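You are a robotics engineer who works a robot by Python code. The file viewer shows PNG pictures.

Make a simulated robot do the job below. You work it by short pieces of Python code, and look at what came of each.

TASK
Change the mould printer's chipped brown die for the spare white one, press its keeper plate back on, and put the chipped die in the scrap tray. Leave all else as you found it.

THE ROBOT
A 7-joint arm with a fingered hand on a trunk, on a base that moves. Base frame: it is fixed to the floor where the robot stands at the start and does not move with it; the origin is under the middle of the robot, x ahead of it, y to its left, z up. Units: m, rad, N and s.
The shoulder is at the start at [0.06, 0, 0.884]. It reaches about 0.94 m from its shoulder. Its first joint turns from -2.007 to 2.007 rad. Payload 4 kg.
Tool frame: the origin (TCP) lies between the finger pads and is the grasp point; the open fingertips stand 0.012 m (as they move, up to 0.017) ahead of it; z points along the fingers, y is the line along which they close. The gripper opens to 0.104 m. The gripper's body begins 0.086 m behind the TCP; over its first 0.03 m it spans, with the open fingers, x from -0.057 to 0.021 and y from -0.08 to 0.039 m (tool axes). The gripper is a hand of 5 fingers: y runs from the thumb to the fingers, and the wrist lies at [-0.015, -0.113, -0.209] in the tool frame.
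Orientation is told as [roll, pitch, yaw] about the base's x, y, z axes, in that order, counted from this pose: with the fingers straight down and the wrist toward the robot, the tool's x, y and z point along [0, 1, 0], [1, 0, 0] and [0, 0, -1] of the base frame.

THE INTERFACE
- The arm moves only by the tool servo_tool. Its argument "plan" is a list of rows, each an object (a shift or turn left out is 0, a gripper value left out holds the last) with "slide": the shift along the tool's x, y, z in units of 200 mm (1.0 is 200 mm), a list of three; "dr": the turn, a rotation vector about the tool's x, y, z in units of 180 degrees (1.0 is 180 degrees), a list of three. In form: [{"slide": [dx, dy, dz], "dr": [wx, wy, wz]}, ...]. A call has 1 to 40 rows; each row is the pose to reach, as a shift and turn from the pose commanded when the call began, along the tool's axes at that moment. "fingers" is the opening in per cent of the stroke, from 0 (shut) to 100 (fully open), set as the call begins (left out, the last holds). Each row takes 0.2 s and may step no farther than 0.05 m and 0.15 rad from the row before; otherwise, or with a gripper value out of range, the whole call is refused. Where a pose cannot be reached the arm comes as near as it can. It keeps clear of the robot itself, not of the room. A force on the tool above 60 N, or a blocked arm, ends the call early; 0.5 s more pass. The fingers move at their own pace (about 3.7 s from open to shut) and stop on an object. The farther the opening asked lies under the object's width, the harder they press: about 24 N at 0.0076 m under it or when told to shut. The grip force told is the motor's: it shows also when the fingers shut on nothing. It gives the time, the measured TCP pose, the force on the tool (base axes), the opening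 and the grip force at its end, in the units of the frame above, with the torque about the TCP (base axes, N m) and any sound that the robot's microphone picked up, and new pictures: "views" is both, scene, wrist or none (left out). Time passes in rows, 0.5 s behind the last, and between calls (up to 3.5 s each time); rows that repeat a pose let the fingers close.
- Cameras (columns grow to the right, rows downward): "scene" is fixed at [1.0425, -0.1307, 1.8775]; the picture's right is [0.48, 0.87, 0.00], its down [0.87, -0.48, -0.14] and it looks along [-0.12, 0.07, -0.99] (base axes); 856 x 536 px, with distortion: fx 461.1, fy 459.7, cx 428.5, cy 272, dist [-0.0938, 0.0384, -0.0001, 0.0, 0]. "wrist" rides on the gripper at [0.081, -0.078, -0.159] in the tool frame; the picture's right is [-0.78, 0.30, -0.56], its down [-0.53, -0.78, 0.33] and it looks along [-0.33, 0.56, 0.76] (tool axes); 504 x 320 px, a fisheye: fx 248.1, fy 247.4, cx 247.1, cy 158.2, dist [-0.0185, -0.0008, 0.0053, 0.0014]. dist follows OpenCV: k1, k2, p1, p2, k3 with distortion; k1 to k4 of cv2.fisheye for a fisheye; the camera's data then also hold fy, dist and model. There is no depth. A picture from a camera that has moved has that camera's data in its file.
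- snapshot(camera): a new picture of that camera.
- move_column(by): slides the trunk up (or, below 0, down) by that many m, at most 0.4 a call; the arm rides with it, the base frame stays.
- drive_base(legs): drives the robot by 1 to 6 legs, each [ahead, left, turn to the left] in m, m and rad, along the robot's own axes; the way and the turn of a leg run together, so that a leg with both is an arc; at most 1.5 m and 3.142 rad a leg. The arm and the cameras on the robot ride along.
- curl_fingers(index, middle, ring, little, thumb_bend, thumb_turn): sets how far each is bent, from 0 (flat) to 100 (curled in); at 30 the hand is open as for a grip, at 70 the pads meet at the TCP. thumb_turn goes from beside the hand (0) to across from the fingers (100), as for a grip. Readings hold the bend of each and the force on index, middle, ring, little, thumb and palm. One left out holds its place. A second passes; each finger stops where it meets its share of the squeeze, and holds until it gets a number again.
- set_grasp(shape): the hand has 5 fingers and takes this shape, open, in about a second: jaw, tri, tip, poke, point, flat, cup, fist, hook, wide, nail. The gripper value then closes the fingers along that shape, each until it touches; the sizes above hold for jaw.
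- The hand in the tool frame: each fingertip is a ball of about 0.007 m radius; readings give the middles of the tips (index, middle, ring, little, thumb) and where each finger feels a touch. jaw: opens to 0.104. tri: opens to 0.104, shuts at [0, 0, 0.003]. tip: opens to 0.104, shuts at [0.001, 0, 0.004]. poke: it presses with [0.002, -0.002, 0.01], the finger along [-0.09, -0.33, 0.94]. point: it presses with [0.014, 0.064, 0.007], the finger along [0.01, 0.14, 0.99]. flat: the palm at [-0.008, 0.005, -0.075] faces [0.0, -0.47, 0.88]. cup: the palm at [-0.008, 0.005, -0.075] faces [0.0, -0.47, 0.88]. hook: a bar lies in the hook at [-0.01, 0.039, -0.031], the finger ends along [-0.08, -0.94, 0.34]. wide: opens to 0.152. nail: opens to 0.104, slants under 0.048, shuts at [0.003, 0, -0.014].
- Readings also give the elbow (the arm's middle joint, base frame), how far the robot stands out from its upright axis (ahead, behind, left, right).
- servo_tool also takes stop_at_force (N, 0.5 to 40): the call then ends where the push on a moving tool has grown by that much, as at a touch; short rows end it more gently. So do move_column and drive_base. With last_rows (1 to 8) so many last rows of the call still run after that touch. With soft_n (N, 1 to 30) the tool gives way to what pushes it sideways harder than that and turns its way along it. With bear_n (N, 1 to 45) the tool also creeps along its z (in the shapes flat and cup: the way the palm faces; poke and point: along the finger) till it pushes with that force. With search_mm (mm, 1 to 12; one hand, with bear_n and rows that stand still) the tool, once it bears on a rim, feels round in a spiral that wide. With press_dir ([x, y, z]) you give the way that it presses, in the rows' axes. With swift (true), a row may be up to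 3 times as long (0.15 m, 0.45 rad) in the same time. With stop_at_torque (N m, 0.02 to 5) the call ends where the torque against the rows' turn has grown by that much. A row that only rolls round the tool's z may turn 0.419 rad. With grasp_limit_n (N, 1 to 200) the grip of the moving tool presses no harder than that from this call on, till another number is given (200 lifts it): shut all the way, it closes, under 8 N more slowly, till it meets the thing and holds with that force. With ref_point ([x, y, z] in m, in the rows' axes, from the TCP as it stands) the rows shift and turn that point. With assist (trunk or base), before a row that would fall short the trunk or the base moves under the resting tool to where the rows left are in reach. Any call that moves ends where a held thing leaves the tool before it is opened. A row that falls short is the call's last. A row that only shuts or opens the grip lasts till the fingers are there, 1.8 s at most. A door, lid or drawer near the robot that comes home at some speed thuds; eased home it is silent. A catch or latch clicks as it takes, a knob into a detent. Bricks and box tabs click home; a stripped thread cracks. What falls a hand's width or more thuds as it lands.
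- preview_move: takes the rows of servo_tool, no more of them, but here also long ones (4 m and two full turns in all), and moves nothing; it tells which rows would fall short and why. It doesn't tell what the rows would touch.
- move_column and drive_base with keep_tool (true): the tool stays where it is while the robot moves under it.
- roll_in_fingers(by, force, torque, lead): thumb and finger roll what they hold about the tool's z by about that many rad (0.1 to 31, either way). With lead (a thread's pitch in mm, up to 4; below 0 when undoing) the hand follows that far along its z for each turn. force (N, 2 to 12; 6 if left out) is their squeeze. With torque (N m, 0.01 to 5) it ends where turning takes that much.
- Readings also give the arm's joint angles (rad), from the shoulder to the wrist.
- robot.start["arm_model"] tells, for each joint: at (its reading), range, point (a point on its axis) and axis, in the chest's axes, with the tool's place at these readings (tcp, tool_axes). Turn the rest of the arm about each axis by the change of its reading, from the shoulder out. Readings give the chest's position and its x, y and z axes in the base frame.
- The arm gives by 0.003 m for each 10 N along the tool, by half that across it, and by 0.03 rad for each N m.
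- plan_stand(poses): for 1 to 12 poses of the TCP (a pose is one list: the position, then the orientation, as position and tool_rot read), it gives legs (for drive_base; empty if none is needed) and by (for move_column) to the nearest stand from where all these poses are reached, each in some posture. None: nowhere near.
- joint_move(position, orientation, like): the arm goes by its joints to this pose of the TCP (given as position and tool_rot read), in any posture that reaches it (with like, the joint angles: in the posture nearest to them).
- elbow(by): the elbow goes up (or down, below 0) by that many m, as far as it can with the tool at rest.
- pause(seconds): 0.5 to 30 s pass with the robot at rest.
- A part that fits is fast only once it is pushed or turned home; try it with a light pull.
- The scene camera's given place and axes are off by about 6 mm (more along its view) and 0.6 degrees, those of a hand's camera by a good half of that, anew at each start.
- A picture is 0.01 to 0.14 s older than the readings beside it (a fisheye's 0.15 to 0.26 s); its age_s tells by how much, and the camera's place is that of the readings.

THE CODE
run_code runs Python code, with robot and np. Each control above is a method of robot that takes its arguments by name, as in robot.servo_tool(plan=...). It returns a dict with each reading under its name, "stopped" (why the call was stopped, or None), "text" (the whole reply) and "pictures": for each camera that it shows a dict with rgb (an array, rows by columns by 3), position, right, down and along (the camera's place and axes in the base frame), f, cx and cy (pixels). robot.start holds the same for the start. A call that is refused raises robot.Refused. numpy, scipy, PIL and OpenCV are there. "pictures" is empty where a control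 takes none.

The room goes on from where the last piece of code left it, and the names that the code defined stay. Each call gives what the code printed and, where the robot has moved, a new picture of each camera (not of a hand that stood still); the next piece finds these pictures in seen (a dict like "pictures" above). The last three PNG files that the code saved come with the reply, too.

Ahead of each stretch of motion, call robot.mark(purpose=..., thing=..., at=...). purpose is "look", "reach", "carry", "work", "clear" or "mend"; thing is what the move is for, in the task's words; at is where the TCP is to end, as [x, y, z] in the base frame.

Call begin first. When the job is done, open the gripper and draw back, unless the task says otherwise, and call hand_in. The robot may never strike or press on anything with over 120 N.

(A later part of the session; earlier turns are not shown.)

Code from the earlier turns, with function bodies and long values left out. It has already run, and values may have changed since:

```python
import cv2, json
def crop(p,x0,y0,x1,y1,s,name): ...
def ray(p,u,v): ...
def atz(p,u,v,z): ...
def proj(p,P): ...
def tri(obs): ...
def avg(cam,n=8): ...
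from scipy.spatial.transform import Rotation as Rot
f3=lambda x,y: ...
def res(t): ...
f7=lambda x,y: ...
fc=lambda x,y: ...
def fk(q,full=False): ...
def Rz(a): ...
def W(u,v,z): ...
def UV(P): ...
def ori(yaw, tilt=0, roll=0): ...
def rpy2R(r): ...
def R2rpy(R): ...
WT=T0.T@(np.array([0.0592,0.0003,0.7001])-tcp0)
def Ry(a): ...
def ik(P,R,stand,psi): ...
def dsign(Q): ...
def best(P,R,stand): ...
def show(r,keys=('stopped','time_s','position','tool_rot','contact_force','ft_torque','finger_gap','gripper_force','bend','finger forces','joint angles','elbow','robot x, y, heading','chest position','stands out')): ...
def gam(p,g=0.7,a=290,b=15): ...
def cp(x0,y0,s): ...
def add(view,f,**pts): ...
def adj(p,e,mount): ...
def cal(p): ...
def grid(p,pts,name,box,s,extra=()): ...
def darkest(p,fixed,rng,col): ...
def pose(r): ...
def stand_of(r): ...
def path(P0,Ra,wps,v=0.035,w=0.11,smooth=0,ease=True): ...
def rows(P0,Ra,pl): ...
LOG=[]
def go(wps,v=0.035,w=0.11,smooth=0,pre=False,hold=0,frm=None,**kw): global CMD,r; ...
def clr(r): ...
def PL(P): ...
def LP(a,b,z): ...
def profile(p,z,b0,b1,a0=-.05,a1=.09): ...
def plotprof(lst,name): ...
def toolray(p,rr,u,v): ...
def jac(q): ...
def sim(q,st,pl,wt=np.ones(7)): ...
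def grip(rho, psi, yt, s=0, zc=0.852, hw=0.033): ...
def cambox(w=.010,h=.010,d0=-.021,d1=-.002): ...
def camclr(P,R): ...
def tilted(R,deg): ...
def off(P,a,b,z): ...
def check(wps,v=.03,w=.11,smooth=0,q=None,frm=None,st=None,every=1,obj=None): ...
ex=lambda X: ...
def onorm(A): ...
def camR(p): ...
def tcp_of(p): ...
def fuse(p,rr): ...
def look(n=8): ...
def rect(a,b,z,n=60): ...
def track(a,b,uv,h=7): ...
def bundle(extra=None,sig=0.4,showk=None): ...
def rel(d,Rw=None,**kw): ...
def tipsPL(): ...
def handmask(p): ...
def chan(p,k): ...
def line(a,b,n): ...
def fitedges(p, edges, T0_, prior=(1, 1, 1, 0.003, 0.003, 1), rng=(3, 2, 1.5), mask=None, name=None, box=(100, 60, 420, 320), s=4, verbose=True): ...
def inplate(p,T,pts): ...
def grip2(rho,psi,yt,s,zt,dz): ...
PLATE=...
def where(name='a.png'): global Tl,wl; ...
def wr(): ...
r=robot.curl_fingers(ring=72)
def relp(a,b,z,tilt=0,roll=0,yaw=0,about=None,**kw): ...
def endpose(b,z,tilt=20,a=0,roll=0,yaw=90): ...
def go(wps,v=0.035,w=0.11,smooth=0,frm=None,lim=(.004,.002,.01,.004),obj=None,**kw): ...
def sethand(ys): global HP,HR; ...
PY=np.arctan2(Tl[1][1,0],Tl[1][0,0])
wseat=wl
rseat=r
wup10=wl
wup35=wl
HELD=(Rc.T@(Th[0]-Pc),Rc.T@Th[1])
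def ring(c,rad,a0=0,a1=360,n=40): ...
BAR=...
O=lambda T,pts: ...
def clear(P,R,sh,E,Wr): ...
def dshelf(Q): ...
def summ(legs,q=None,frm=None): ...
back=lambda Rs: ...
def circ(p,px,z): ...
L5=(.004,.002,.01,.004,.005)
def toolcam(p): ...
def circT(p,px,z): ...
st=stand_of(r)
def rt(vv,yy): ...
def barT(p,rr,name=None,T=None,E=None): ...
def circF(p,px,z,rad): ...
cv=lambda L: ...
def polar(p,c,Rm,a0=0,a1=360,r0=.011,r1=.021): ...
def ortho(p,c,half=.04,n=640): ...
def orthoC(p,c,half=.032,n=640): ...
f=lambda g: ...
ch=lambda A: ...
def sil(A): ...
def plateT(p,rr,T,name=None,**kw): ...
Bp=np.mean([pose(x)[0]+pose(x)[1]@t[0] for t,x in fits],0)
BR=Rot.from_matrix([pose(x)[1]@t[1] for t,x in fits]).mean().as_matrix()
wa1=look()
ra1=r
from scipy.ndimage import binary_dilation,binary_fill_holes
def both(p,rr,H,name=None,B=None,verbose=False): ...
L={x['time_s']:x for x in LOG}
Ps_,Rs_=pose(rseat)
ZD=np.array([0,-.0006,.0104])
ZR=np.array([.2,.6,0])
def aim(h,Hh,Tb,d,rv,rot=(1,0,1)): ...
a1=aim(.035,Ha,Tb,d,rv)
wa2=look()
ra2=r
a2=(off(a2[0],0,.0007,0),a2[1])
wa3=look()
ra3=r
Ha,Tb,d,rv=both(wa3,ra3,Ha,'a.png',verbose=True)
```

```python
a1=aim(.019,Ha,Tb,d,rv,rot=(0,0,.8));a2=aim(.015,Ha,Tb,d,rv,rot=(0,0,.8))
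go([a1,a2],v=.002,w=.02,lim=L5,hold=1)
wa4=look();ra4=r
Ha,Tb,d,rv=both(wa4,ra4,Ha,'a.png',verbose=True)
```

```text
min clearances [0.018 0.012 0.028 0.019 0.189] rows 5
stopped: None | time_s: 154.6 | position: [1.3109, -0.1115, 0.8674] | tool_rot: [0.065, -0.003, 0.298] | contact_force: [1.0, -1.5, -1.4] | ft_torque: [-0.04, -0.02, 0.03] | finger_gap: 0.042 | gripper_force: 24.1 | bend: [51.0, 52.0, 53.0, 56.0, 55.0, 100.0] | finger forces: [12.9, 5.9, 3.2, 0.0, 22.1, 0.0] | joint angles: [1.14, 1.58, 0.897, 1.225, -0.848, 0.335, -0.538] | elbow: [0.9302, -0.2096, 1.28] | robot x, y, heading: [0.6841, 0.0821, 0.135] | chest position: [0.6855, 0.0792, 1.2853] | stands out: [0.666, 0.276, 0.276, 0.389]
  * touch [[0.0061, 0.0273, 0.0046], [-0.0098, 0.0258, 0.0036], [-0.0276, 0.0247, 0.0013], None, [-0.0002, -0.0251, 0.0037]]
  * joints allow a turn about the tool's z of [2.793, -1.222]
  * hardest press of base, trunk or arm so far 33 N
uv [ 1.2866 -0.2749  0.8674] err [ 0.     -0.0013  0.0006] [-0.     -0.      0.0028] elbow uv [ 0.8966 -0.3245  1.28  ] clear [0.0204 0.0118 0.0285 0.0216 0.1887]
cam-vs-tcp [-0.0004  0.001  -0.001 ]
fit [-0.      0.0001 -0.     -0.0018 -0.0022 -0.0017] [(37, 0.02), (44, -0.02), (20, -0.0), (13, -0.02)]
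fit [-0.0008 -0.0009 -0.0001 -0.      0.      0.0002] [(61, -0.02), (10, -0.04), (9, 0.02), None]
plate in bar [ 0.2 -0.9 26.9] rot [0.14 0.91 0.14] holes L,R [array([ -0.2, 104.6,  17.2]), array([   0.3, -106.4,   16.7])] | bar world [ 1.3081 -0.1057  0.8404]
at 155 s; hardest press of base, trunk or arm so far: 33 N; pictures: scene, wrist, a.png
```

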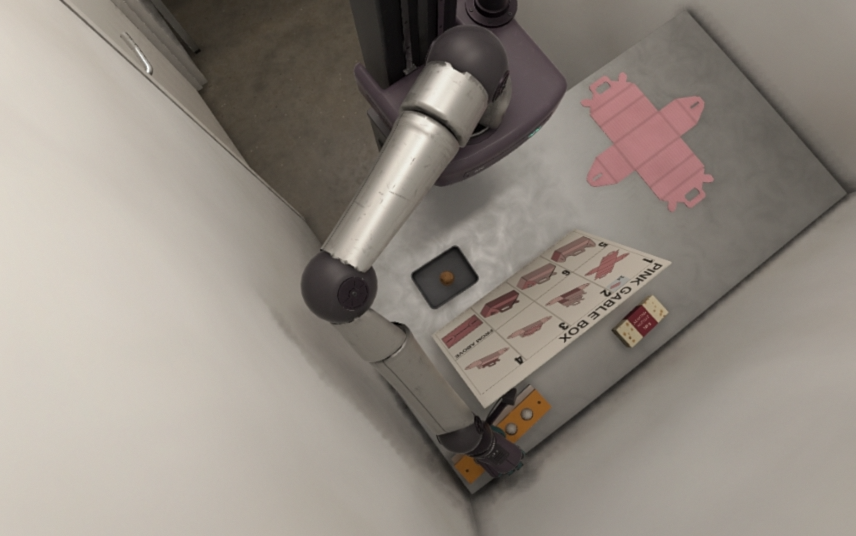

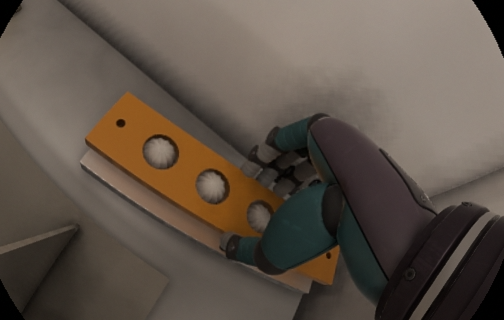

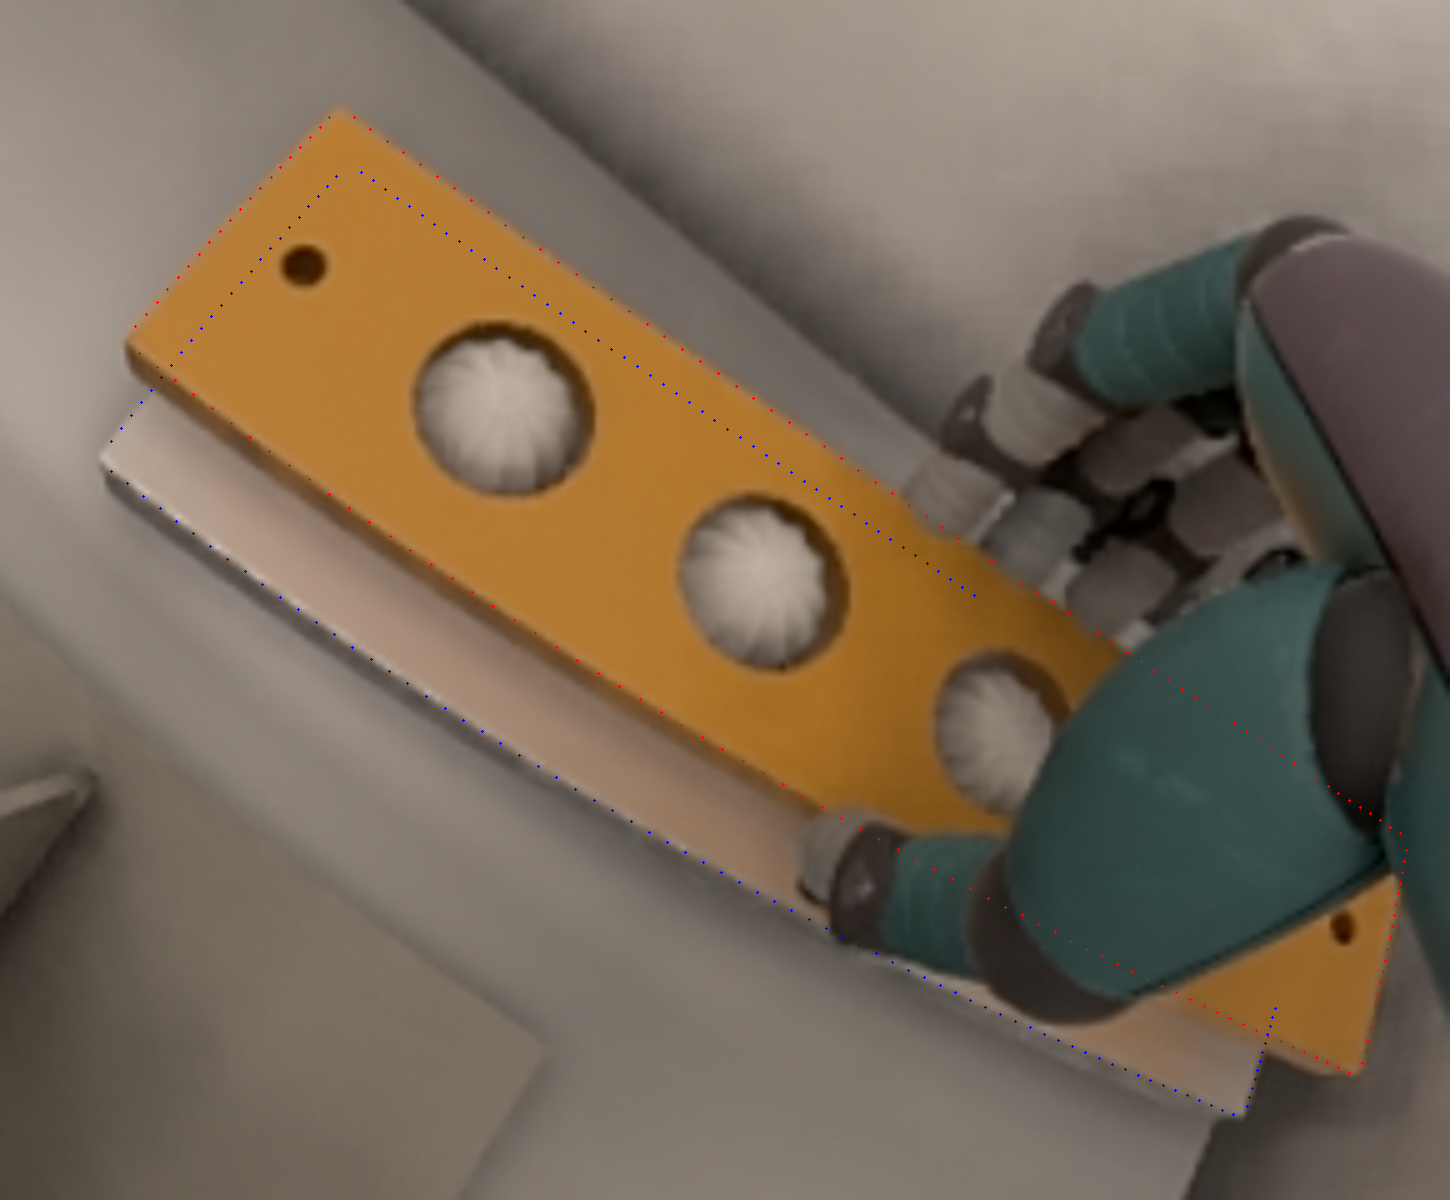

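```python
P,R=pose(r)
go([(P+[0,0,-.019],R)],v=.0025,w=.02,lim=L5,hold=2,stop_at_force=7)
wa5=look();ra5=r
Ha,Tb,d,rv=both(wa5,ra5,Ha,'a.png',verbose=True)
```

```text
min clearances [0.021 0.012 0.028 0.022 0.182] rows 9
stopped: stopped in row 10: the force on the tool changed by as much as was asked; the commanded pose now lies on the row's line, as far along as the tool got | time_s: 157.2 | position: [1.3117, -0.1094, 0.8511] | tool_rot: [0.064, -0.004, 0.295] | contact_force: [-2.1, 1.8, 0.2] | ft_torque: [-0.02, -0.01, -0.07] | finger_gap: 0.0422 | gripper_force: 23.6 | bend: [52.0, 52.0, 53.0, 56.0, 55.0, 100.0] | finger forces: [12.6, 7.1, 3.0, 0.0, 23.3, 0.0] | joint angles: [1.131, 1.616, 0.894, 1.196, -0.848, 0.326, -0.559] | elbow: [0.9315, -0.207, 1.2686] | robot x, y, heading: [0.6841, 0.0821, 0.135] | chest position: [0.685, 0.0795, 1.2852] | stands out: [0.666, 0.276, 0.276, 0.388]
  * touch [[0.0058, 0.0279, 0.0035], [-0.0107, 0.0264, 0.0047], [-0.027, 0.0248, 0.0], None, [-0.0006, -0.0261, 0.0029]]
  * joints allow a turn about the tool's z of [2.793, -1.047]
  * heard snap
  * hardest press of base, trunk or arm so far 33 N
  * stopped in row 10 the force on the tool changed by as much as was asked; the commanded pose now lies on the row's line, as far along as the tool got
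uv [ 1.2876 -0.2729  0.8511] err [0.0008 0.0021 0.0027] [-0.0007 -0.0012 -0.003 ] elbow uv [ 0.8982 -0.3221  1.2686] clear [0.019  0.0108 0.0309 0.0309 0.1826]
cam-vs-tcp [-0.0009 -0.0002 -0.0003]
fit [-0.0004  0.0001  0.0002  0.0032 -0.0016 -0.0003] [(48, 0.0), (43, -0.01), (20, -0.0), (13, -0.02)]
fit [ 0.0004  0.0003  0.0003 -0.0002  0.0002 -0.0022] [(55, 0.01), (5, -0.02), (3, -0.06), (3, 0.14)]
plate in bar [-0.1 -0.1 10.5] rot [0.28 0.74 0.09] holes L,R [array([ -0.4, 105.4,   1. ]), array([  -0.1, -105.6,   -0. ])] | bar world [ 1.309  -0.1043  0.8407]
at 157 s; hardest press of base, trunk or arm so far: 33 N; pictures: scene, wrist, a.png
```

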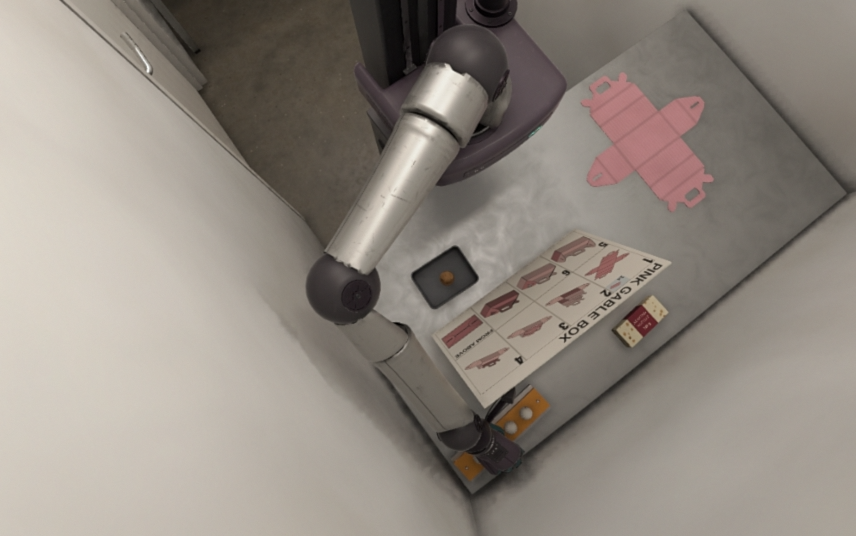

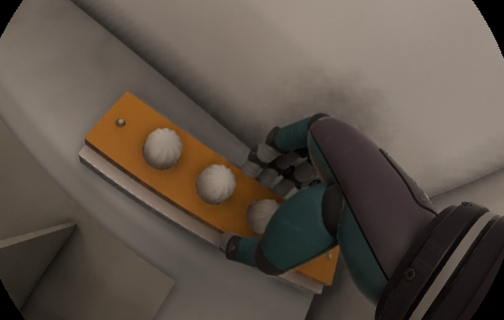

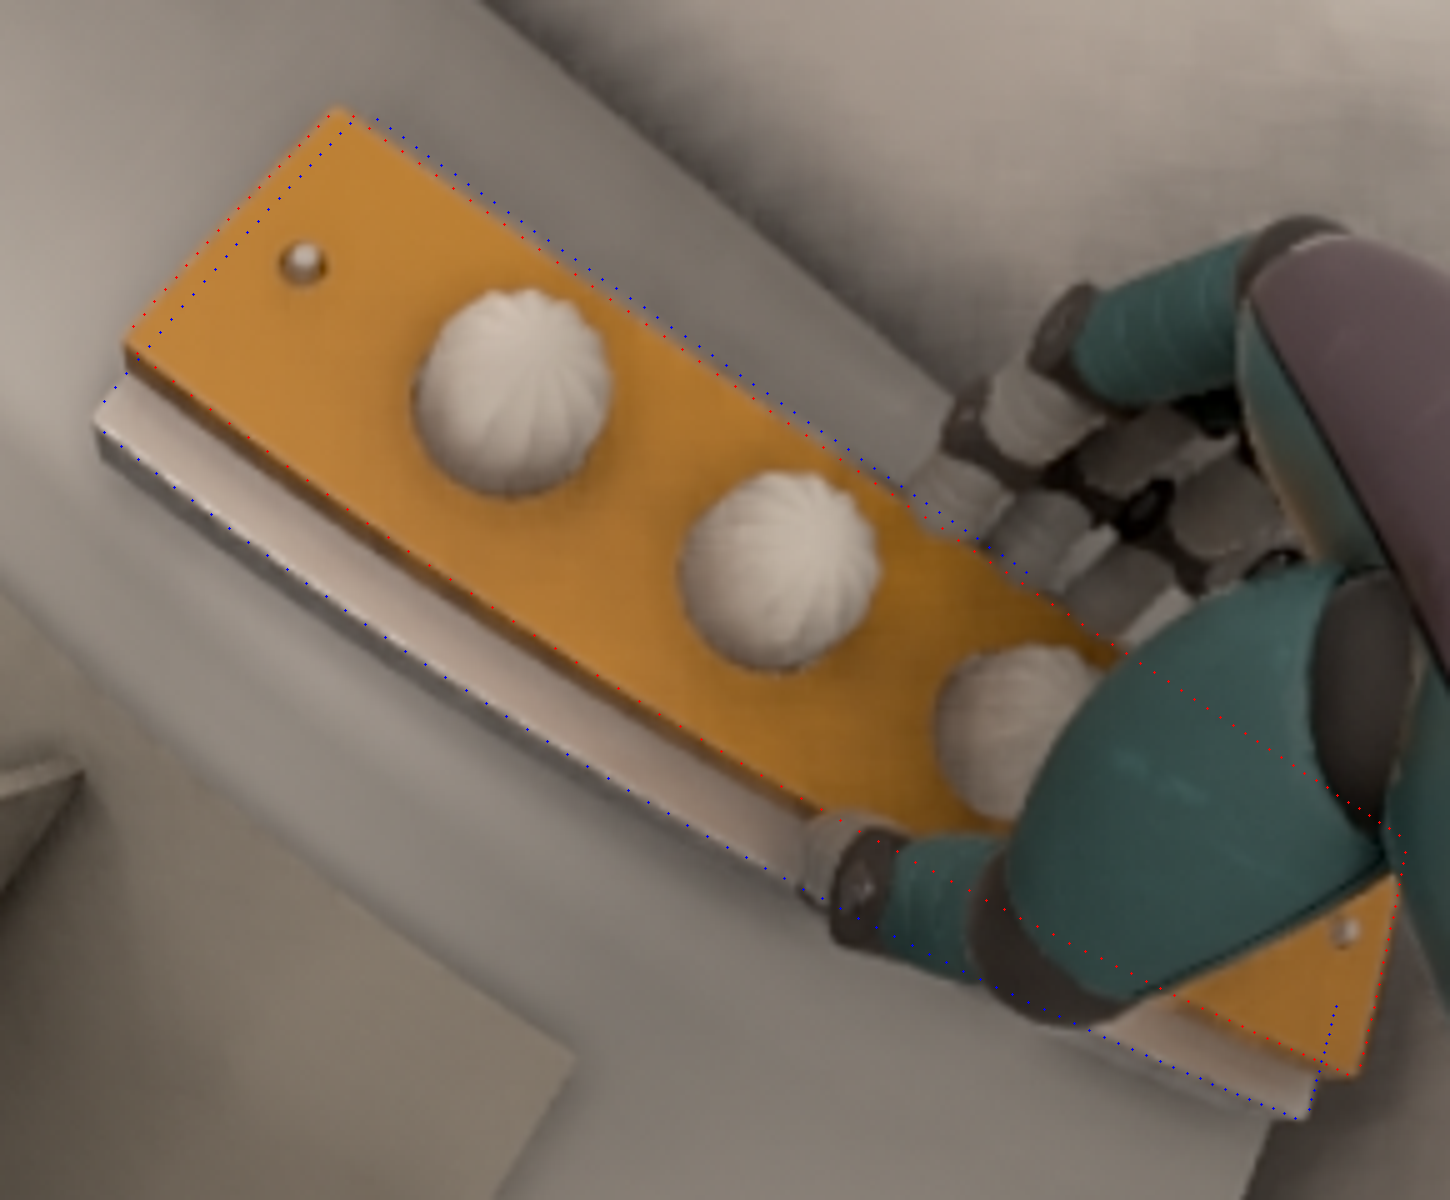

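```python
for x in LOG[:-22]: print(x['time_s'],UV(x['position']).round(3),x['tool_rot'],x['contact_force'],x['ft_torque'],x['finger_gap'],x['gripper_force'],x.get('heard',''),(x['stopped'] or '')[:40])
P,R=pose(r)
for dv,du in [(0,0),(.012,-.004),(-.03,0),(-.035,0),(-.04,0)]:
    print(dv);check([(P+W(du,dv,0),R)],every=100)
```

```text
13.9 [ 1.262 -0.159  1.032] [0.003, 0.173, 0.345] [-0.5, 0.7, 0.9] [0.02, -0.02, 0.0] 0.069 0.0  
16.2 [ 1.268 -0.163  0.944] [0.572, 0.046, 0.592] [-1.3, 0.3, -0.7] [-0.04, 0.0, 0.0] 0.069 0.1  
21.1 [ 1.282 -0.164  0.866] [0.48, -0.166, 0.6] [-1.1, -0.8, 0.3] [0.02, -0.04, 0.01] 0.0693 0.1  
24.9 [ 1.285 -0.164  0.851] [0.465, -0.149, 0.528] [0.3, 1.8, 2.6] [-0.01, -0.09, 0.03] 0.0689 1.2  stopped in row 11: the force on the tool
25.9 [ 1.284 -0.164  0.852] [0.463, -0.146, 0.528] [0.4, 1.3, 0.6] [0.04, -0.01, 0.01] 0.0697 1.1  
28.1 [ 1.283 -0.165  0.855] [0.466, -0.149, 0.524] [0.3, 1.6, 5.5] [0.01, -0.15, -0.06] 0.0621 16.8  
28.8 [ 1.283 -0.165  0.855] [0.466, -0.147, 0.524] [0.9, -0.1, 0.5] [0.05, -0.13, -0.11] 0.0621 16.2  
31.2 [ 1.283 -0.165  0.859] [0.467, -0.145, 0.528] [0.1, -0.4, -0.1] [0.0, 0.0, 0.0] 0.0682 0.0  
32.7 [ 1.286 -0.161  0.856] [0.484, -0.086, 0.524] [0.8, 0.0, -1.0] [0.01, 0.0, 0.02] 0.0668 0.1  
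35.7 [ 1.285 -0.16   0.86 ] [0.484, -0.092, 0.521] [0.0, -1.4, -4.0] [0.11, -0.11, -0.07] 0.0641 12.6  
38.0 [ 1.287 -0.158  0.871] [0.486, -0.094, 0.531] [3.2, 1.9, -0.4] [0.03, -0.04, 0.11] 0.0452 1.6  stopped in row 8: the held thing left th
40.4 [ 1.288 -0.168  0.867] [0.462, -0.131, 0.432] [0.1, 0.1, -0.3] [0.0, 0.02, 0.01] 0.0646 0.1  
41.7 [ 1.288 -0.168  0.857] [0.462, -0.131, 0.432] [0.9, -0.4, -0.3] [-0.01, 0.02, 0.0] 0.0646 0.0  
43.4 [ 1.288 -0.168  0.857] [0.461, -0.134, 0.433] [1.5, 0.8, 1.5] [0.01, -0.04, 0.04] 0.0436 4.2  
45.2 [ 1.288 -0.168  0.857] [0.456, -0.137, 0.438] [0.2, 1.7, 4.8] [0.0, -0.04, 0.0] 0.0435 3.9  stopped in row 7: the force on the tool 
46.9 [ 1.289 -0.168  0.855] [0.456, -0.142, 0.436] [0.2, 0.8, 7.7] [0.02, -0.17, 0.01] 0.0386 16.0  
51.1 [ 1.287 -0.168  0.857] [0.444, -0.168, 0.441] [-2.2, 0.3, 2.4] [-0.04, -0.03, 0.23] 0.0571 14.3  
51.9 [ 1.287 -0.167  0.864] [0.446, -0.168, 0.433] [-5.1, -0.2, -0.9] [-0.02, -0.02, -0.01] 0.0527 6.3  
56.6 [ 1.28  -0.081  0.895] [0.126, 0.345, 1.826] [-0.4, 1.0, 0.6] [-0.01, 0.05, 0.0] 0.078 0.1  
57.8 [ 1.28  -0.08   0.889] [0.049, 0.349, 1.8] [0.0, 0.0, -0.4] [0.01, -0.05, -0.01] 0.078 0.0  
59.1 [ 1.28  -0.085  0.865] [0.05, 0.349, 1.8] [-0.4, -0.1, 0.5] [0.0, -0.03, -0.03] 0.078 0.1  
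61.2 [ 1.279 -0.098  0.863] [0.047, 0.338, 1.805] [-3.4, 12.4, -1.6] [0.22, 0.03, 0.08] 0.0792 0.1  
64.4 [ 1.286 -0.186  0.864] [0.027, 0.336, 1.8] [-4.5, 10.2, -1.9] [0.16, 0.1, 0.1] 0.0781 0.1 pop 
69.1 [ 1.282 -0.265  0.873] [0.067, -0.001, 0.272] [-0.2, -0.9, -0.5] [0.02, 0.02, -0.02] 0.0967 0.0 snap 
70.6 [ 1.284 -0.266  0.85 ] [0.08, 0.0, 0.274] [-0.3, 0.0, -0.9] [0.01, 0.0, -0.02] 0.0967 0.0  
72.7 [ 1.261 -0.267  0.852] [0.081, -0.005, 0.275] [11.2, 2.8, -1.3] [0.0, -0.02, 0.07] 0.0959 0.2  
74.8 [ 1.288 -0.269  0.851] [0.07, 0.001, 0.287] [-0.2, -0.9, 0.9] [-0.04, 0.01, 0.01] 0.0593 0.1  stopped in row 9: the held thing left th
76.1 [ 1.287 -0.269  0.853] [0.069, -0.003, 0.284] [1.5, 0.9, -0.1] [0.03, -0.05, 0.02] 0.0499 4.8  
77.1 [ 1.288 -0.269  0.854] [0.071, -0.001, 0.282] [1.1, 1.0, -0.6] [0.0, -0.01, -0.01] 0.0481 3.0  
78.4 [ 1.289 -0.27   0.85 ] [0.053, -0.003, 0.279] [-1.0, 0.4, 9.2] [-0.01, -0.09, -0.02] 0.0486 2.3  
79.6 [ 1.289 -0.269  0.852] [0.051, -0.002, 0.284] [-2.3, 0.3, 9.2] [-0.04, -0.11, 0.06] 0.0429 23.9  
81.2 [ 1.287 -0.268  0.862] [0.054, 0.005, 0.282] [-0.7, -0.3, -1.0] [0.02, -0.02, 0.05] 0.0412 23.8 pop 
83.0 [ 1.286 -0.269  0.887] [0.052, 0.004, 0.283] [0.0, -1.2, -1.5] [0.01, -0.03, 0.02] 0.0412 23.7  
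89.1 [1.22  0.346 0.847] [0.05, 0.0, 0.354] [0.8, 0.4, -1.3] [0.01, 0.02, -0.01] 0.0412 24.0  
90.9 [1.22  0.347 0.833] [0.05, -0.002, 0.354] [0.9, 0.3, 0.9] [-0.02, -0.06, -0.03] 0.0414 23.9  
93.0 [1.221 0.346 0.835] [0.051, 0.003, 0.352] [-0.3, 0.0, 0.6] [0.04, 0.02, -0.01] 0.0666 0.1  
99.2 [ 1.291 -0.288  0.882] [0.003, -0.001, 0.24] [0.7, -0.5, 0.0] [0.01, 0.01, -0.01] 0.047 0.0  
101.0 [ 1.287 -0.289  0.853] [-0.002, -0.003, 0.34] [0.9, -0.5, -0.2] [0.0, 0.0, -0.03] 0.0391 0.0  
101.9 [ 1.287 -0.289  0.853] [0.002, -0.006, 0.341] [-0.4, -1.1, -0.2] [0.03, 0.03, -0.01] 0.0227 7.4  
0
0 [ 1.288 -0.273  0.851] E [ 0.9   -0.322  1.269] clr [0.019 0.011 0.031 0.031 0.183] [ 1.13  1.62  0.89  1.19 -0.85  0.32 -0.56]  
0.012
0 [ 1.284 -0.261  0.851] E [ 0.903 -0.321  1.278] clr [0.008 0.015 0.032 0.027 0.186] [ 1.12  1.59  0.86  1.24 -0.85  0.28 -0.51]  
-0.03
0 [ 1.288 -0.288  0.851] E [ 0.894 -0.324  1.26 ] clr [0.033 0.011 0.029 0.031 0.181] [ 1.15  1.64  0.93  1.15 -0.84  0.37 -0.61]  
1 [ 1.288 -0.303  0.851] E [ 0.889 -0.326  1.252] clr [0.047 0.011 0.015 0.031 0.178] [ 1.16  1.67  0.96  1.11 -0.84  0.41 -0.66]  
-0.035
0 [ 1.288 -0.29   0.851] E [ 0.893 -0.325  1.259] clr [0.035 0.011 0.027 0.031 0.18 ] [ 1.15  1.65  0.93  1.14 -0.84  0.38 -0.62]  
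1 [ 1.288 -0.308  0.851] E [ 0.888 -0.326  1.249] clr [0.052 0.011 0.01  0.031 0.177] [ 1.17  1.67  0.97  1.09 -0.83  0.43 -0.67]  
-0.04
0 [ 1.288 -0.293  0.851] E [ 0.892 -0.325  1.257] clr [0.038 0.011 0.025 0.031 0.18 ] [ 1.15  1.65  0.94  1.14 -0.84  0.38 -0.62]  
1 [ 1.288 -0.313  0.851] E [ 0.887 -0.326  1.247] clr [0.056 0.011 0.005 0.031 0.177] [ 1.17  1.68  0.98  1.07 -0.83  0.44 -0.69]
at 157 s; hardest press of base, trunk or arm so far: 33 N; pictures: none, as the robot has not moved
```

```python
P,R=pose(r);Pgrip,Rgrip=P.copy(),R.copy()
robot.mark(purpose='work',thing='keeper plate',at=[round(float(x),3) for x in P])
go([(P+[-.0005,.0005,-.006],R)],v=.003,lim=L5,hold=2)
wa6=look();ra6=r
Ha,Tb,d,rv=both(wa6,ra6,Ha)
go([(P+[-.0005,.0005,.003],R)],v=.003,lim=L5,hold=3,frm=CMD)
wa7=look();ra7=r
Ha,Tb,d,rv=both(wa7,ra7,Ha,'a.png');print(Ha[0])
```

```text
min clearances [0.018 0.011 0.031 0.031 0.181] rows 4
stopped: None | time_s: 158.4 | position: [1.312, -0.1095, 0.8506] | tool_rot: [0.061, -0.01, 0.298] | contact_force: [-2.3, 0.9, 11.1] | ft_torque: [-0.06, -0.04, -0.02] | finger_gap: 0.0426 | gripper_force: 24.0 | bend: [52.0, 53.0, 53.0, 56.0, 55.0, 100.0] | finger forces: [12.2, 10.8, 2.8, 0.0, 24.7, 0.0] | joint angles: [1.131, 1.62, 0.894, 1.194, -0.848, 0.318, -0.562] | elbow: [0.9329, -0.2064, 1.2655] | robot x, y, heading: [0.6841, 0.0821, 0.135] | chest position: [0.6827, 0.0786, 1.2837] | stands out: [0.666, 0.276, 0.276, 0.387]
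  * mean force [-2.46, 0.82, 11.27]
  * touch [[0.0058, 0.027, 0.0037], [-0.0132, 0.0269, 0.0064], [-0.0265, 0.023, -0.0007], None, [-0.0003, -0.0255, 0.0035]]
  * joints allow a turn about the tool's z of [2.793, -1.047]
  * hardest press of base, trunk or arm so far 33 N
uv [ 1.2879 -0.2731  0.8506] err [ 0.0008 -0.0006  0.0055] [-0.0011 -0.0066  0.003 ] elbow uv [ 0.8997 -0.3217  1.2655] clear [0.019  0.0107 0.0313 0.0307 0.1815]
cam-vs-tcp [-0.0007 -0.0004 -0.0004]
plate in bar [-0.1 -0.2 10.7] rot [0.41 1.   0.19] holes L,R [array([ -0.6, 105.4,   1.5]), array([   0. , -105.6,   -0. ])] | bar world [ 1.3091 -0.1046  0.8406]
min clearances [0.018 0.011 0.031 0.029 0.181] rows 5
stopped: None | time_s: 160.1 | position: [1.3116, -0.1084, 0.851] | tool_rot: [0.065, -0.005, 0.297] | contact_force: [2.3, -0.3, -7.1] | ft_torque: [0.01, -0.02, -0.09] | finger_gap: 0.0422 | gripper_force: 24.2 | bend: [51.0, 52.0, 53.0, 56.0, 55.0, 100.0] | finger forces: [13.5, 6.1, 3.6, 0.1, 20.8, 0.1] | joint angles: [1.133, 1.607, 0.887, 1.208, -0.845, 0.318, -0.553] | elbow: [0.9312, -0.2066, 1.273] | robot x, y, heading: [0.6842, 0.0821, 0.135] | chest position: [0.6858, 0.0799, 1.285] | stands out: [0.665, 0.276, 0.276, 0.389]
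  * mean force [2.6, -0.11, -6.48]
  * touch [[0.0064, 0.0269, 0.0046], [-0.0116, 0.0252, 0.0036], [-0.0284, 0.0252, 0.0007], None, [0.0003, -0.0253, 0.0037]]
  * joints allow a turn about the tool's z of [2.793, -1.222]
  * hardest press of base, trunk or arm so far 33 N
uv [ 1.2877 -0.2719  0.851 ] err [ 0.0004  0.0005 -0.0031] [ 0.0012 -0.0007  0.002 ] elbow uv [ 0.898  -0.3217  1.273 ] clear [0.0184 0.0108 0.0313 0.0307 0.1838]
cam-vs-tcp [-0.0021 -0.0004  0.0012]
plate in bar [-0.2 -0.4 10.7] rot [0.52 1.01 0.2 ] holes L,R [array([ -0.8, 105.2,   1.7]), array([  -0.1, -105.8,   -0.2])] | bar world [ 1.3095 -0.1035  0.84  ]
[ 0.0049 -0.0009  0.0006]
at 160 s; hardest press of base, trunk or arm so far: 33 N; pictures: scene, wrist, a.png
```

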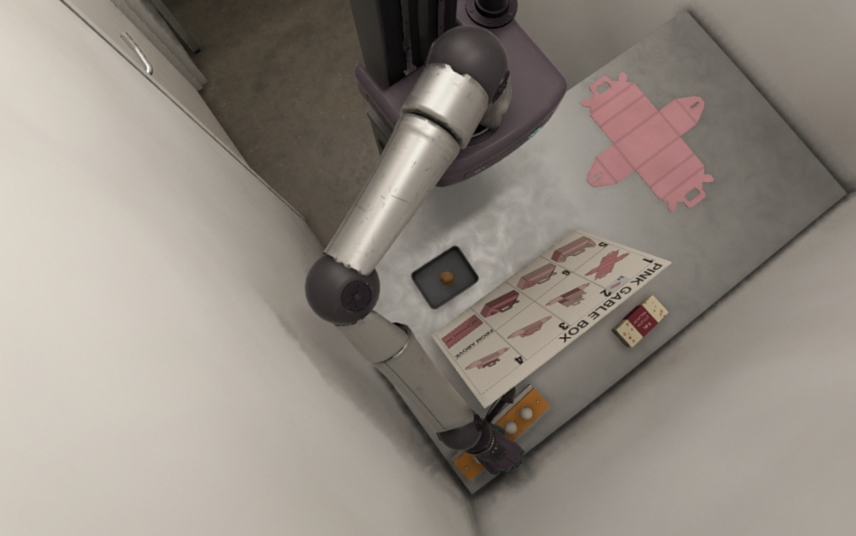

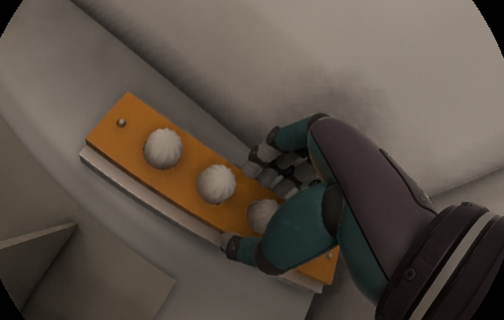

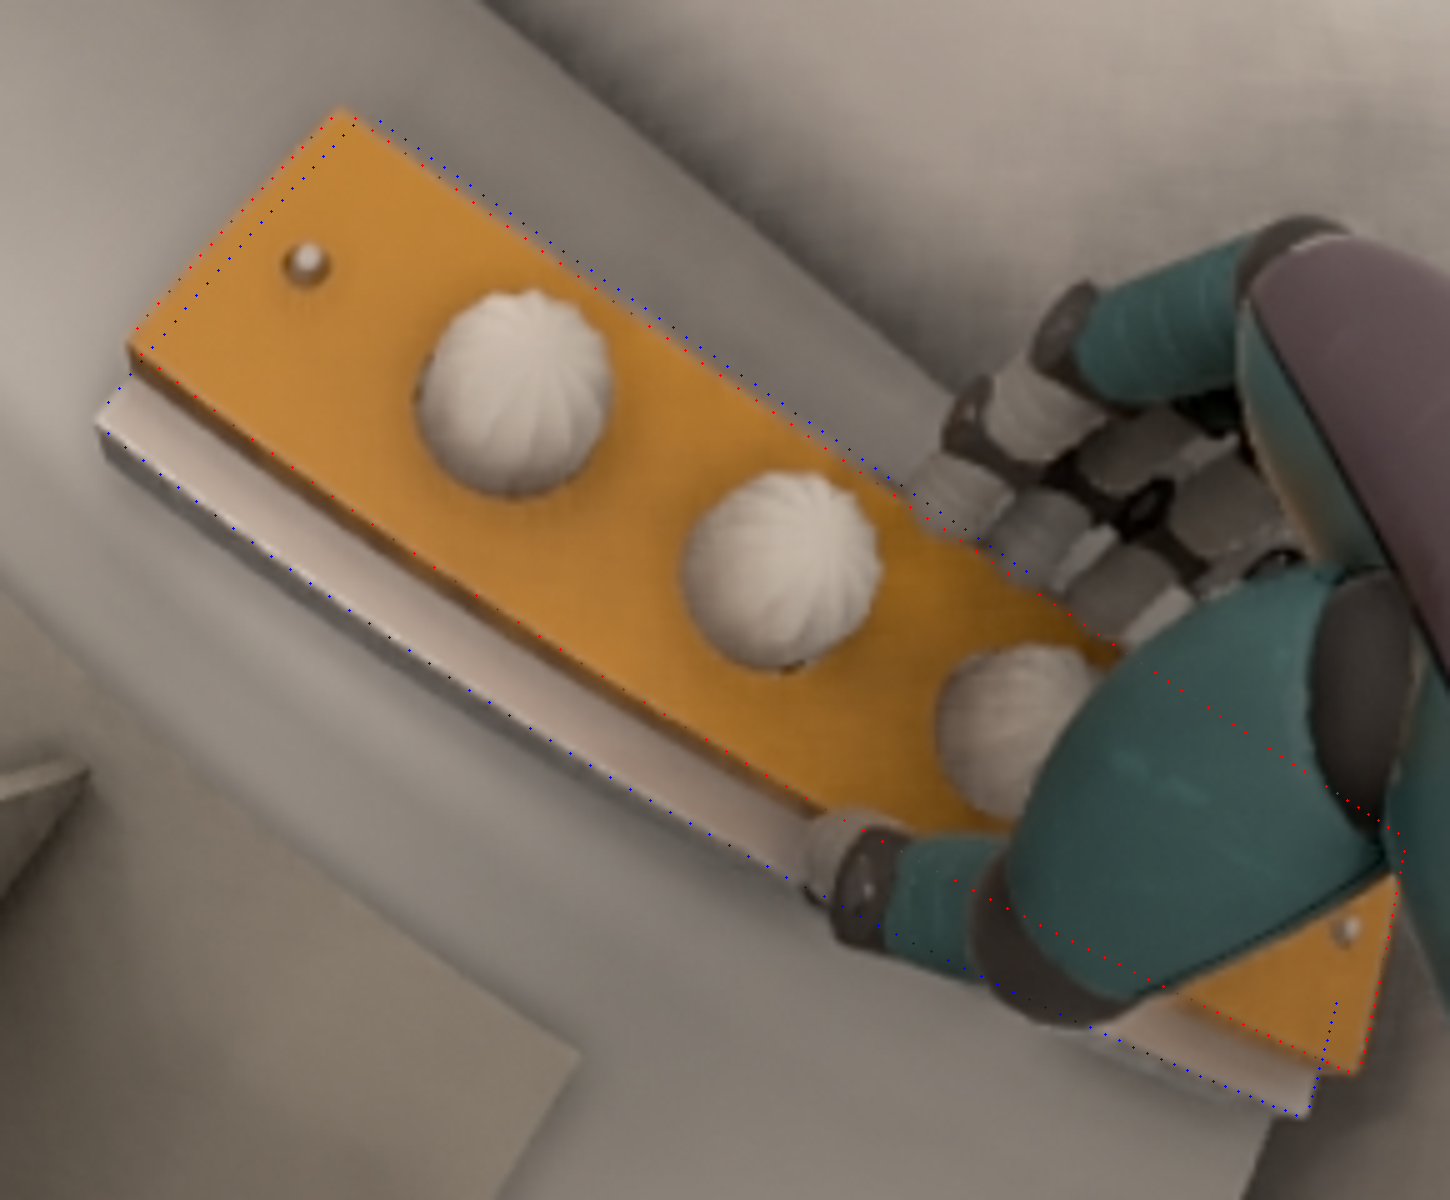

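```python
C0,Rc0=CMD   # commanded pose, 3 mm above neutral
N0=C0+[0,0,-.0028]
robot.mark(purpose='work',thing='mould printer',at=[round(float(x),3) for x in N0+W(-.002,.009,0)])
go([(N0+W(0,.002,0),Rc0),(N0+W(-.003,.0145,0),Rc0),(N0+W(-.003,.0146,0),Rc0),(N0+W(-.002,.009,0),Rc0)],v=.004,lim=L5,frm=CMD)
wa8=look();ra8=r
Ha,Tb,d,rv=both(wa8,ra8,Ha,'a.png',B=(Bp+pose(r)[0]-Pgrip,BR));print(Ha[0])
```

```text
min clearances [0.005 0.011 0.031 0.028 0.184] rows 7
stopped: None | time_s: 162.0 | position: [1.309, -0.1045, 0.852] | tool_rot: [0.06, -0.006, 0.292] | contact_force: [3.1, -5.8, -2.7] | ft_torque: [-0.07, -0.04, -0.1] | finger_gap: 0.0422 | gripper_force: 23.8 | bend: [51.0, 52.0, 52.0, 56.0, 57.0, 100.0] | finger forces: [13.2, 7.0, 3.2, 0.0, 22.1, 0.1] | joint angles: [1.122, 1.59, 0.86, 1.232, -0.845, 0.284, -0.527] | elbow: [0.9352, -0.2043, 1.2777] | robot x, y, heading: [0.6841, 0.0821, 0.135] | chest position: [0.6861, 0.0782, 1.2863] | stands out: [0.664, 0.276, 0.276, 0.388]
  * touch [[0.0058, 0.0269, 0.0037], [-0.0112, 0.0258, 0.0034], [-0.0278, 0.0257, 0.0007], None, [-0.0008, -0.0249, 0.0035]]
  * joints allow a turn about the tool's z of [2.793, -1.222]
  * hardest press of base, trunk or arm so far 33 N
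uv [ 1.2856 -0.2677  0.852 ] err [ 0.0009 -0.0043  0.0007] [-0.0033 -0.0031 -0.003 ] elbow uv [ 0.9022 -0.3199  1.2777] clear [0.0131 0.0129 0.0331 0.0287 0.185 ]
cam-vs-tcp [ 0.     -0.     -0.0017]
plate in bar [-0.3 -0.5 10.9] rot [0.49 0.92 0.18] holes L,R [array([ -0.8, 105.1,   1.8]), array([  -0.1, -105.9,   -0. ])] | bar world [ 1.3073 -0.1009  0.841 ]
[ 0.0035 -0.0009  0.0003]
at 162 s; hardest press of base, trunk or arm so far: 33 N; pictures: scene, wrist, a.png
```

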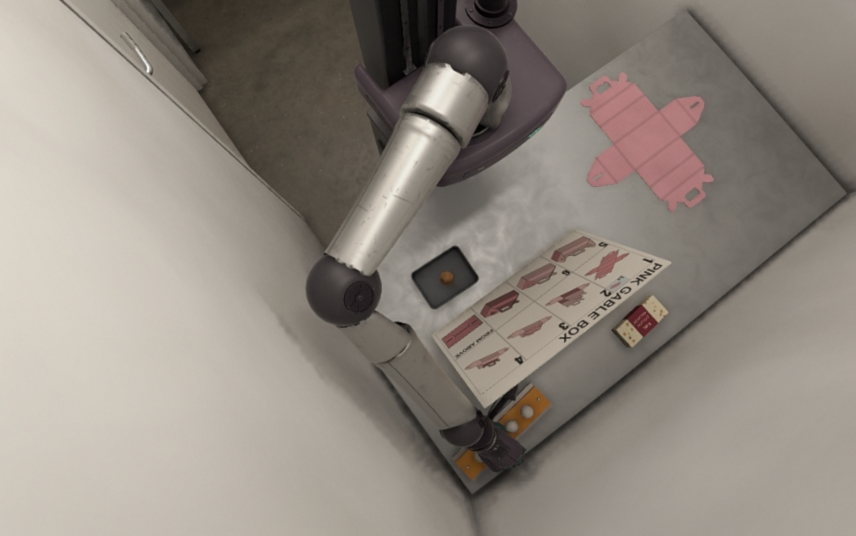

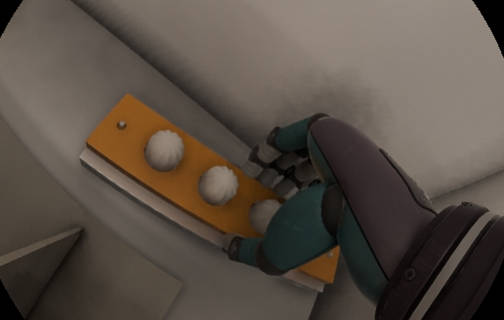

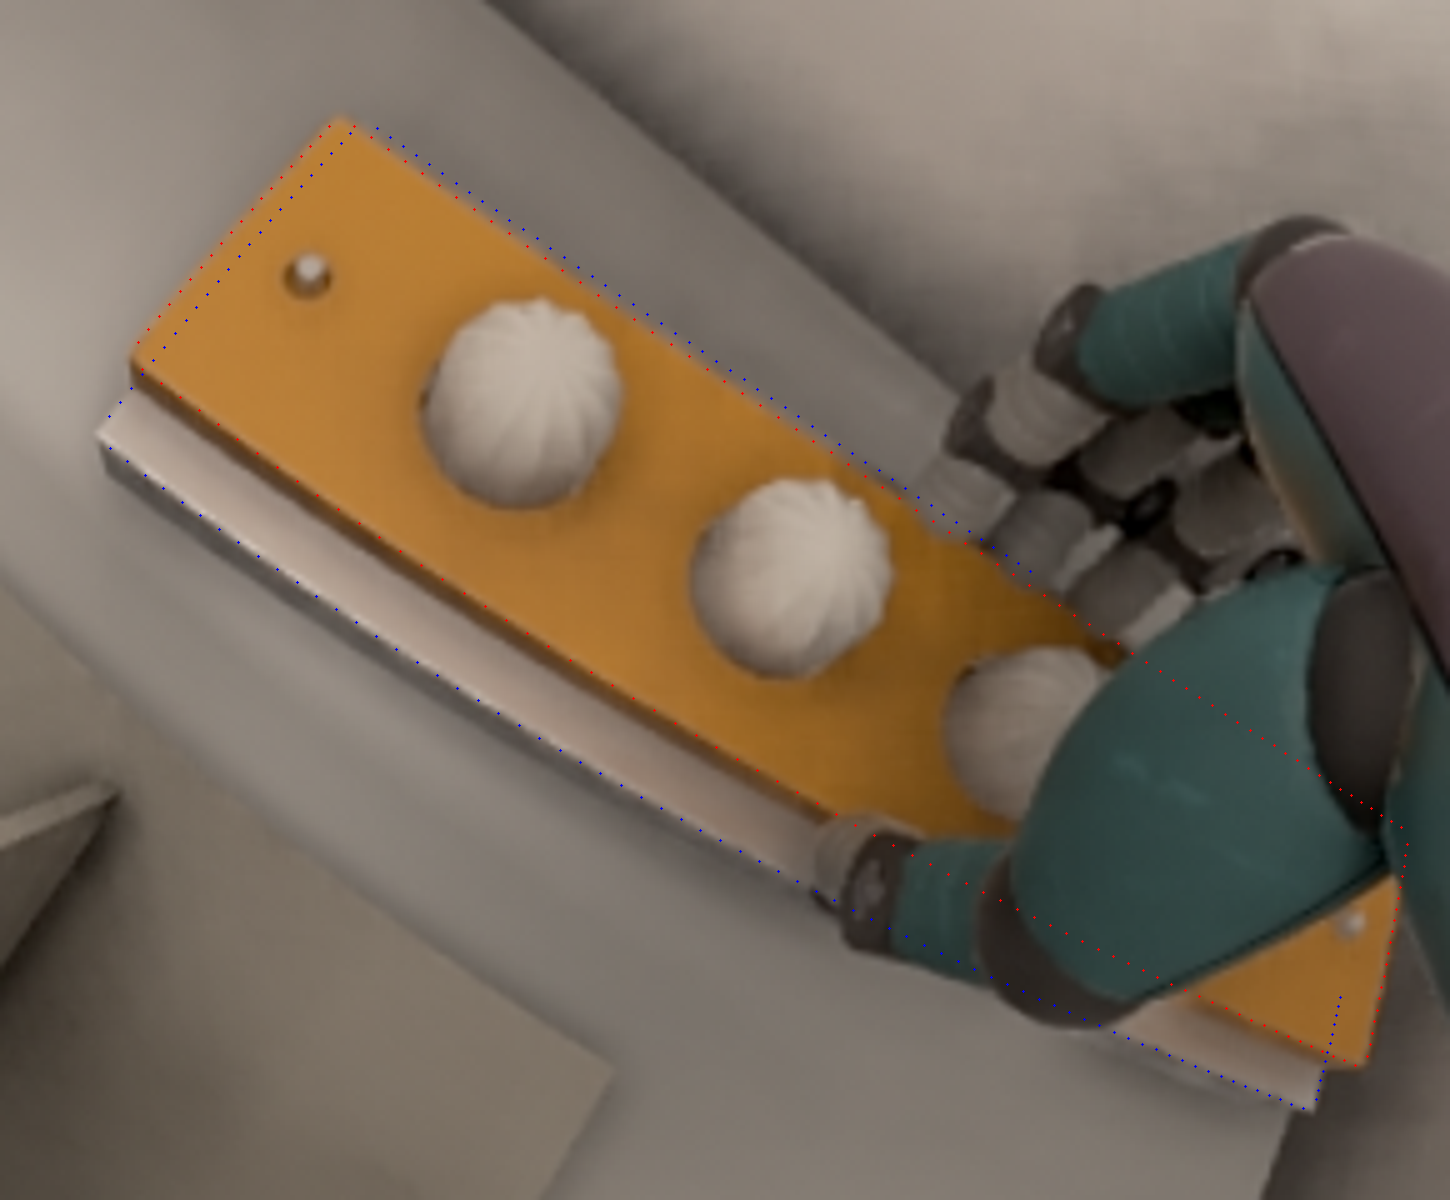

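```python
def rolled(R,deg): return Rz(PY)@Rot.from_rotvec([np.radians(deg),0,0]).as_matrix()@Rz(-PY)@R
P,R=pose(r);Bnow=(P+R@Tb[0],R@Tb[1]);print(np.degrees(Rot.from_matrix(Bnow[1]).as_rotvec()))
C1,Rc1=CMD
G1=W(1.2900,-.3125,C1[2]-.0008);Rg1=rolled(Rc1,-1.6)
sethand([.037]*4+[-.037])
robot.mark(purpose='reach',thing='mould printer',at=[round(float(x),3) for x in G1])
wps=[(C1+W(.001,-.004,0),Rc1)]
pl=[wps[0]]*3+path(*wps[0],[((C1+G1)/2+[0,0,.002],rolled(Rc1,-.8)),(G1,Rg1)],.012,.02,1)
sh=np.array([st[0],st[1],st[3]])+Rz(st[2])@[.0596,0,0]
def run(pl,frm,lim=L5,**kw):
    global r,CMD
    st=stand_of(r);sh=np.array([st[0],st[1],st[3]])+Rz(st[2])@[.0596,0,0];o=sim(r['joint angles'],st,pl)
    C=np.array([clear(P,R,sh,E,P+R@WT) for (P,R),(q,E,e) in zip(pl,o)]).min(0);print('min clearances',C.round(4),'rows',len(pl))
    assert (C>=np.array(lim)).all() and max(x[2] for x in o)<.003,'NOT MOVED'
    r=robot.servo_tool(plan=rows(*frm,pl),**kw);CMD=pl[-1];LOG.append(r);show(r)
    P,R=pose(r);print('uv',UV(P),'err',P-CMD[0],'clear',clr(r))
run(pl+pl[-1:],CMD,fingers=58)
wg1=look();rg1=r;P,R=pose(r)
Ha,Tb,d,rv=both(wg1,rg1,(R.T@(Bnow[0]+[0,0,.01]-P),R.T@Bnow[1]),'a.png',B=Bnow);print(Ha[0],'tips in plate',((np.array(r['fingertips'])-Ha[0])@Ha[1]).round(4))
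```

```text
[ 0.0913 -0.0504 14.0257]
min clearances [0.0138 0.0055 0.011  0.0295 0.1801] rows 9
stopped: None | time_s: 164.3 | position: [1.3187, -0.1488, 0.8502] | tool_rot: [0.038, -0.002, 0.301] | contact_force: [-0.2, 0.3, -0.7] | ft_torque: [0.03, 0.01, 0.0] | finger_gap: 0.0608 | gripper_force: 0.0 | bend: [47.0, 47.0, 47.0, 47.0, 47.0, 100.0] | finger forces: [0.0, 0.5, 0.0, 0.0, 0.0, 0.0] | joint angles: [1.154, 1.662, 0.951, 1.086, -0.827, 0.408, -0.679] | elbow: [0.9211, -0.2115, 1.2549] | robot x, y, heading: [0.6841, 0.0821, 0.135] | chest position: [0.6846, 0.079, 1.284] | stands out: [0.672, 0.276, 0.276, 0.409]
  * touch [None, [-0.0117, 0.0367, 0.0114], None, None, None]
  * joints allow a turn about the tool's z of [2.618, -0.873]
  * hardest press of base, trunk or arm so far 33 N
uv [ 1.2897 -0.3129  0.8502] err [-0.0003 -0.0004 -0.0003] clear [0.0515 0.0058 0.0096 0.0333 0.1784]
cam-vs-tcp [-0.     -0.0005 -0.0011]
plate in bar [0.3 0.7 9.8] rot [-0.13 -0.08  0.02] holes L,R [array([  0.3, 106.2,  -0.4]), array([   0.3, -104.8,    0.1])] | bar world [ 1.3073 -0.1022  0.8411]
[0.0486 0.0032 0.0011] tips in plate [[ 0.0355 -0.0405 -0.0044]
 [ 0.0374 -0.0576 -0.0051]
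 [ 0.039  -0.0741 -0.0023]
 [ 0.0418 -0.0882  0.0096]
 [-0.0378 -0.0504 -0.0035]]
at 164 s; hardest press of base, trunk or arm so far: 33 N; pictures: scene, wrist, a.png
```

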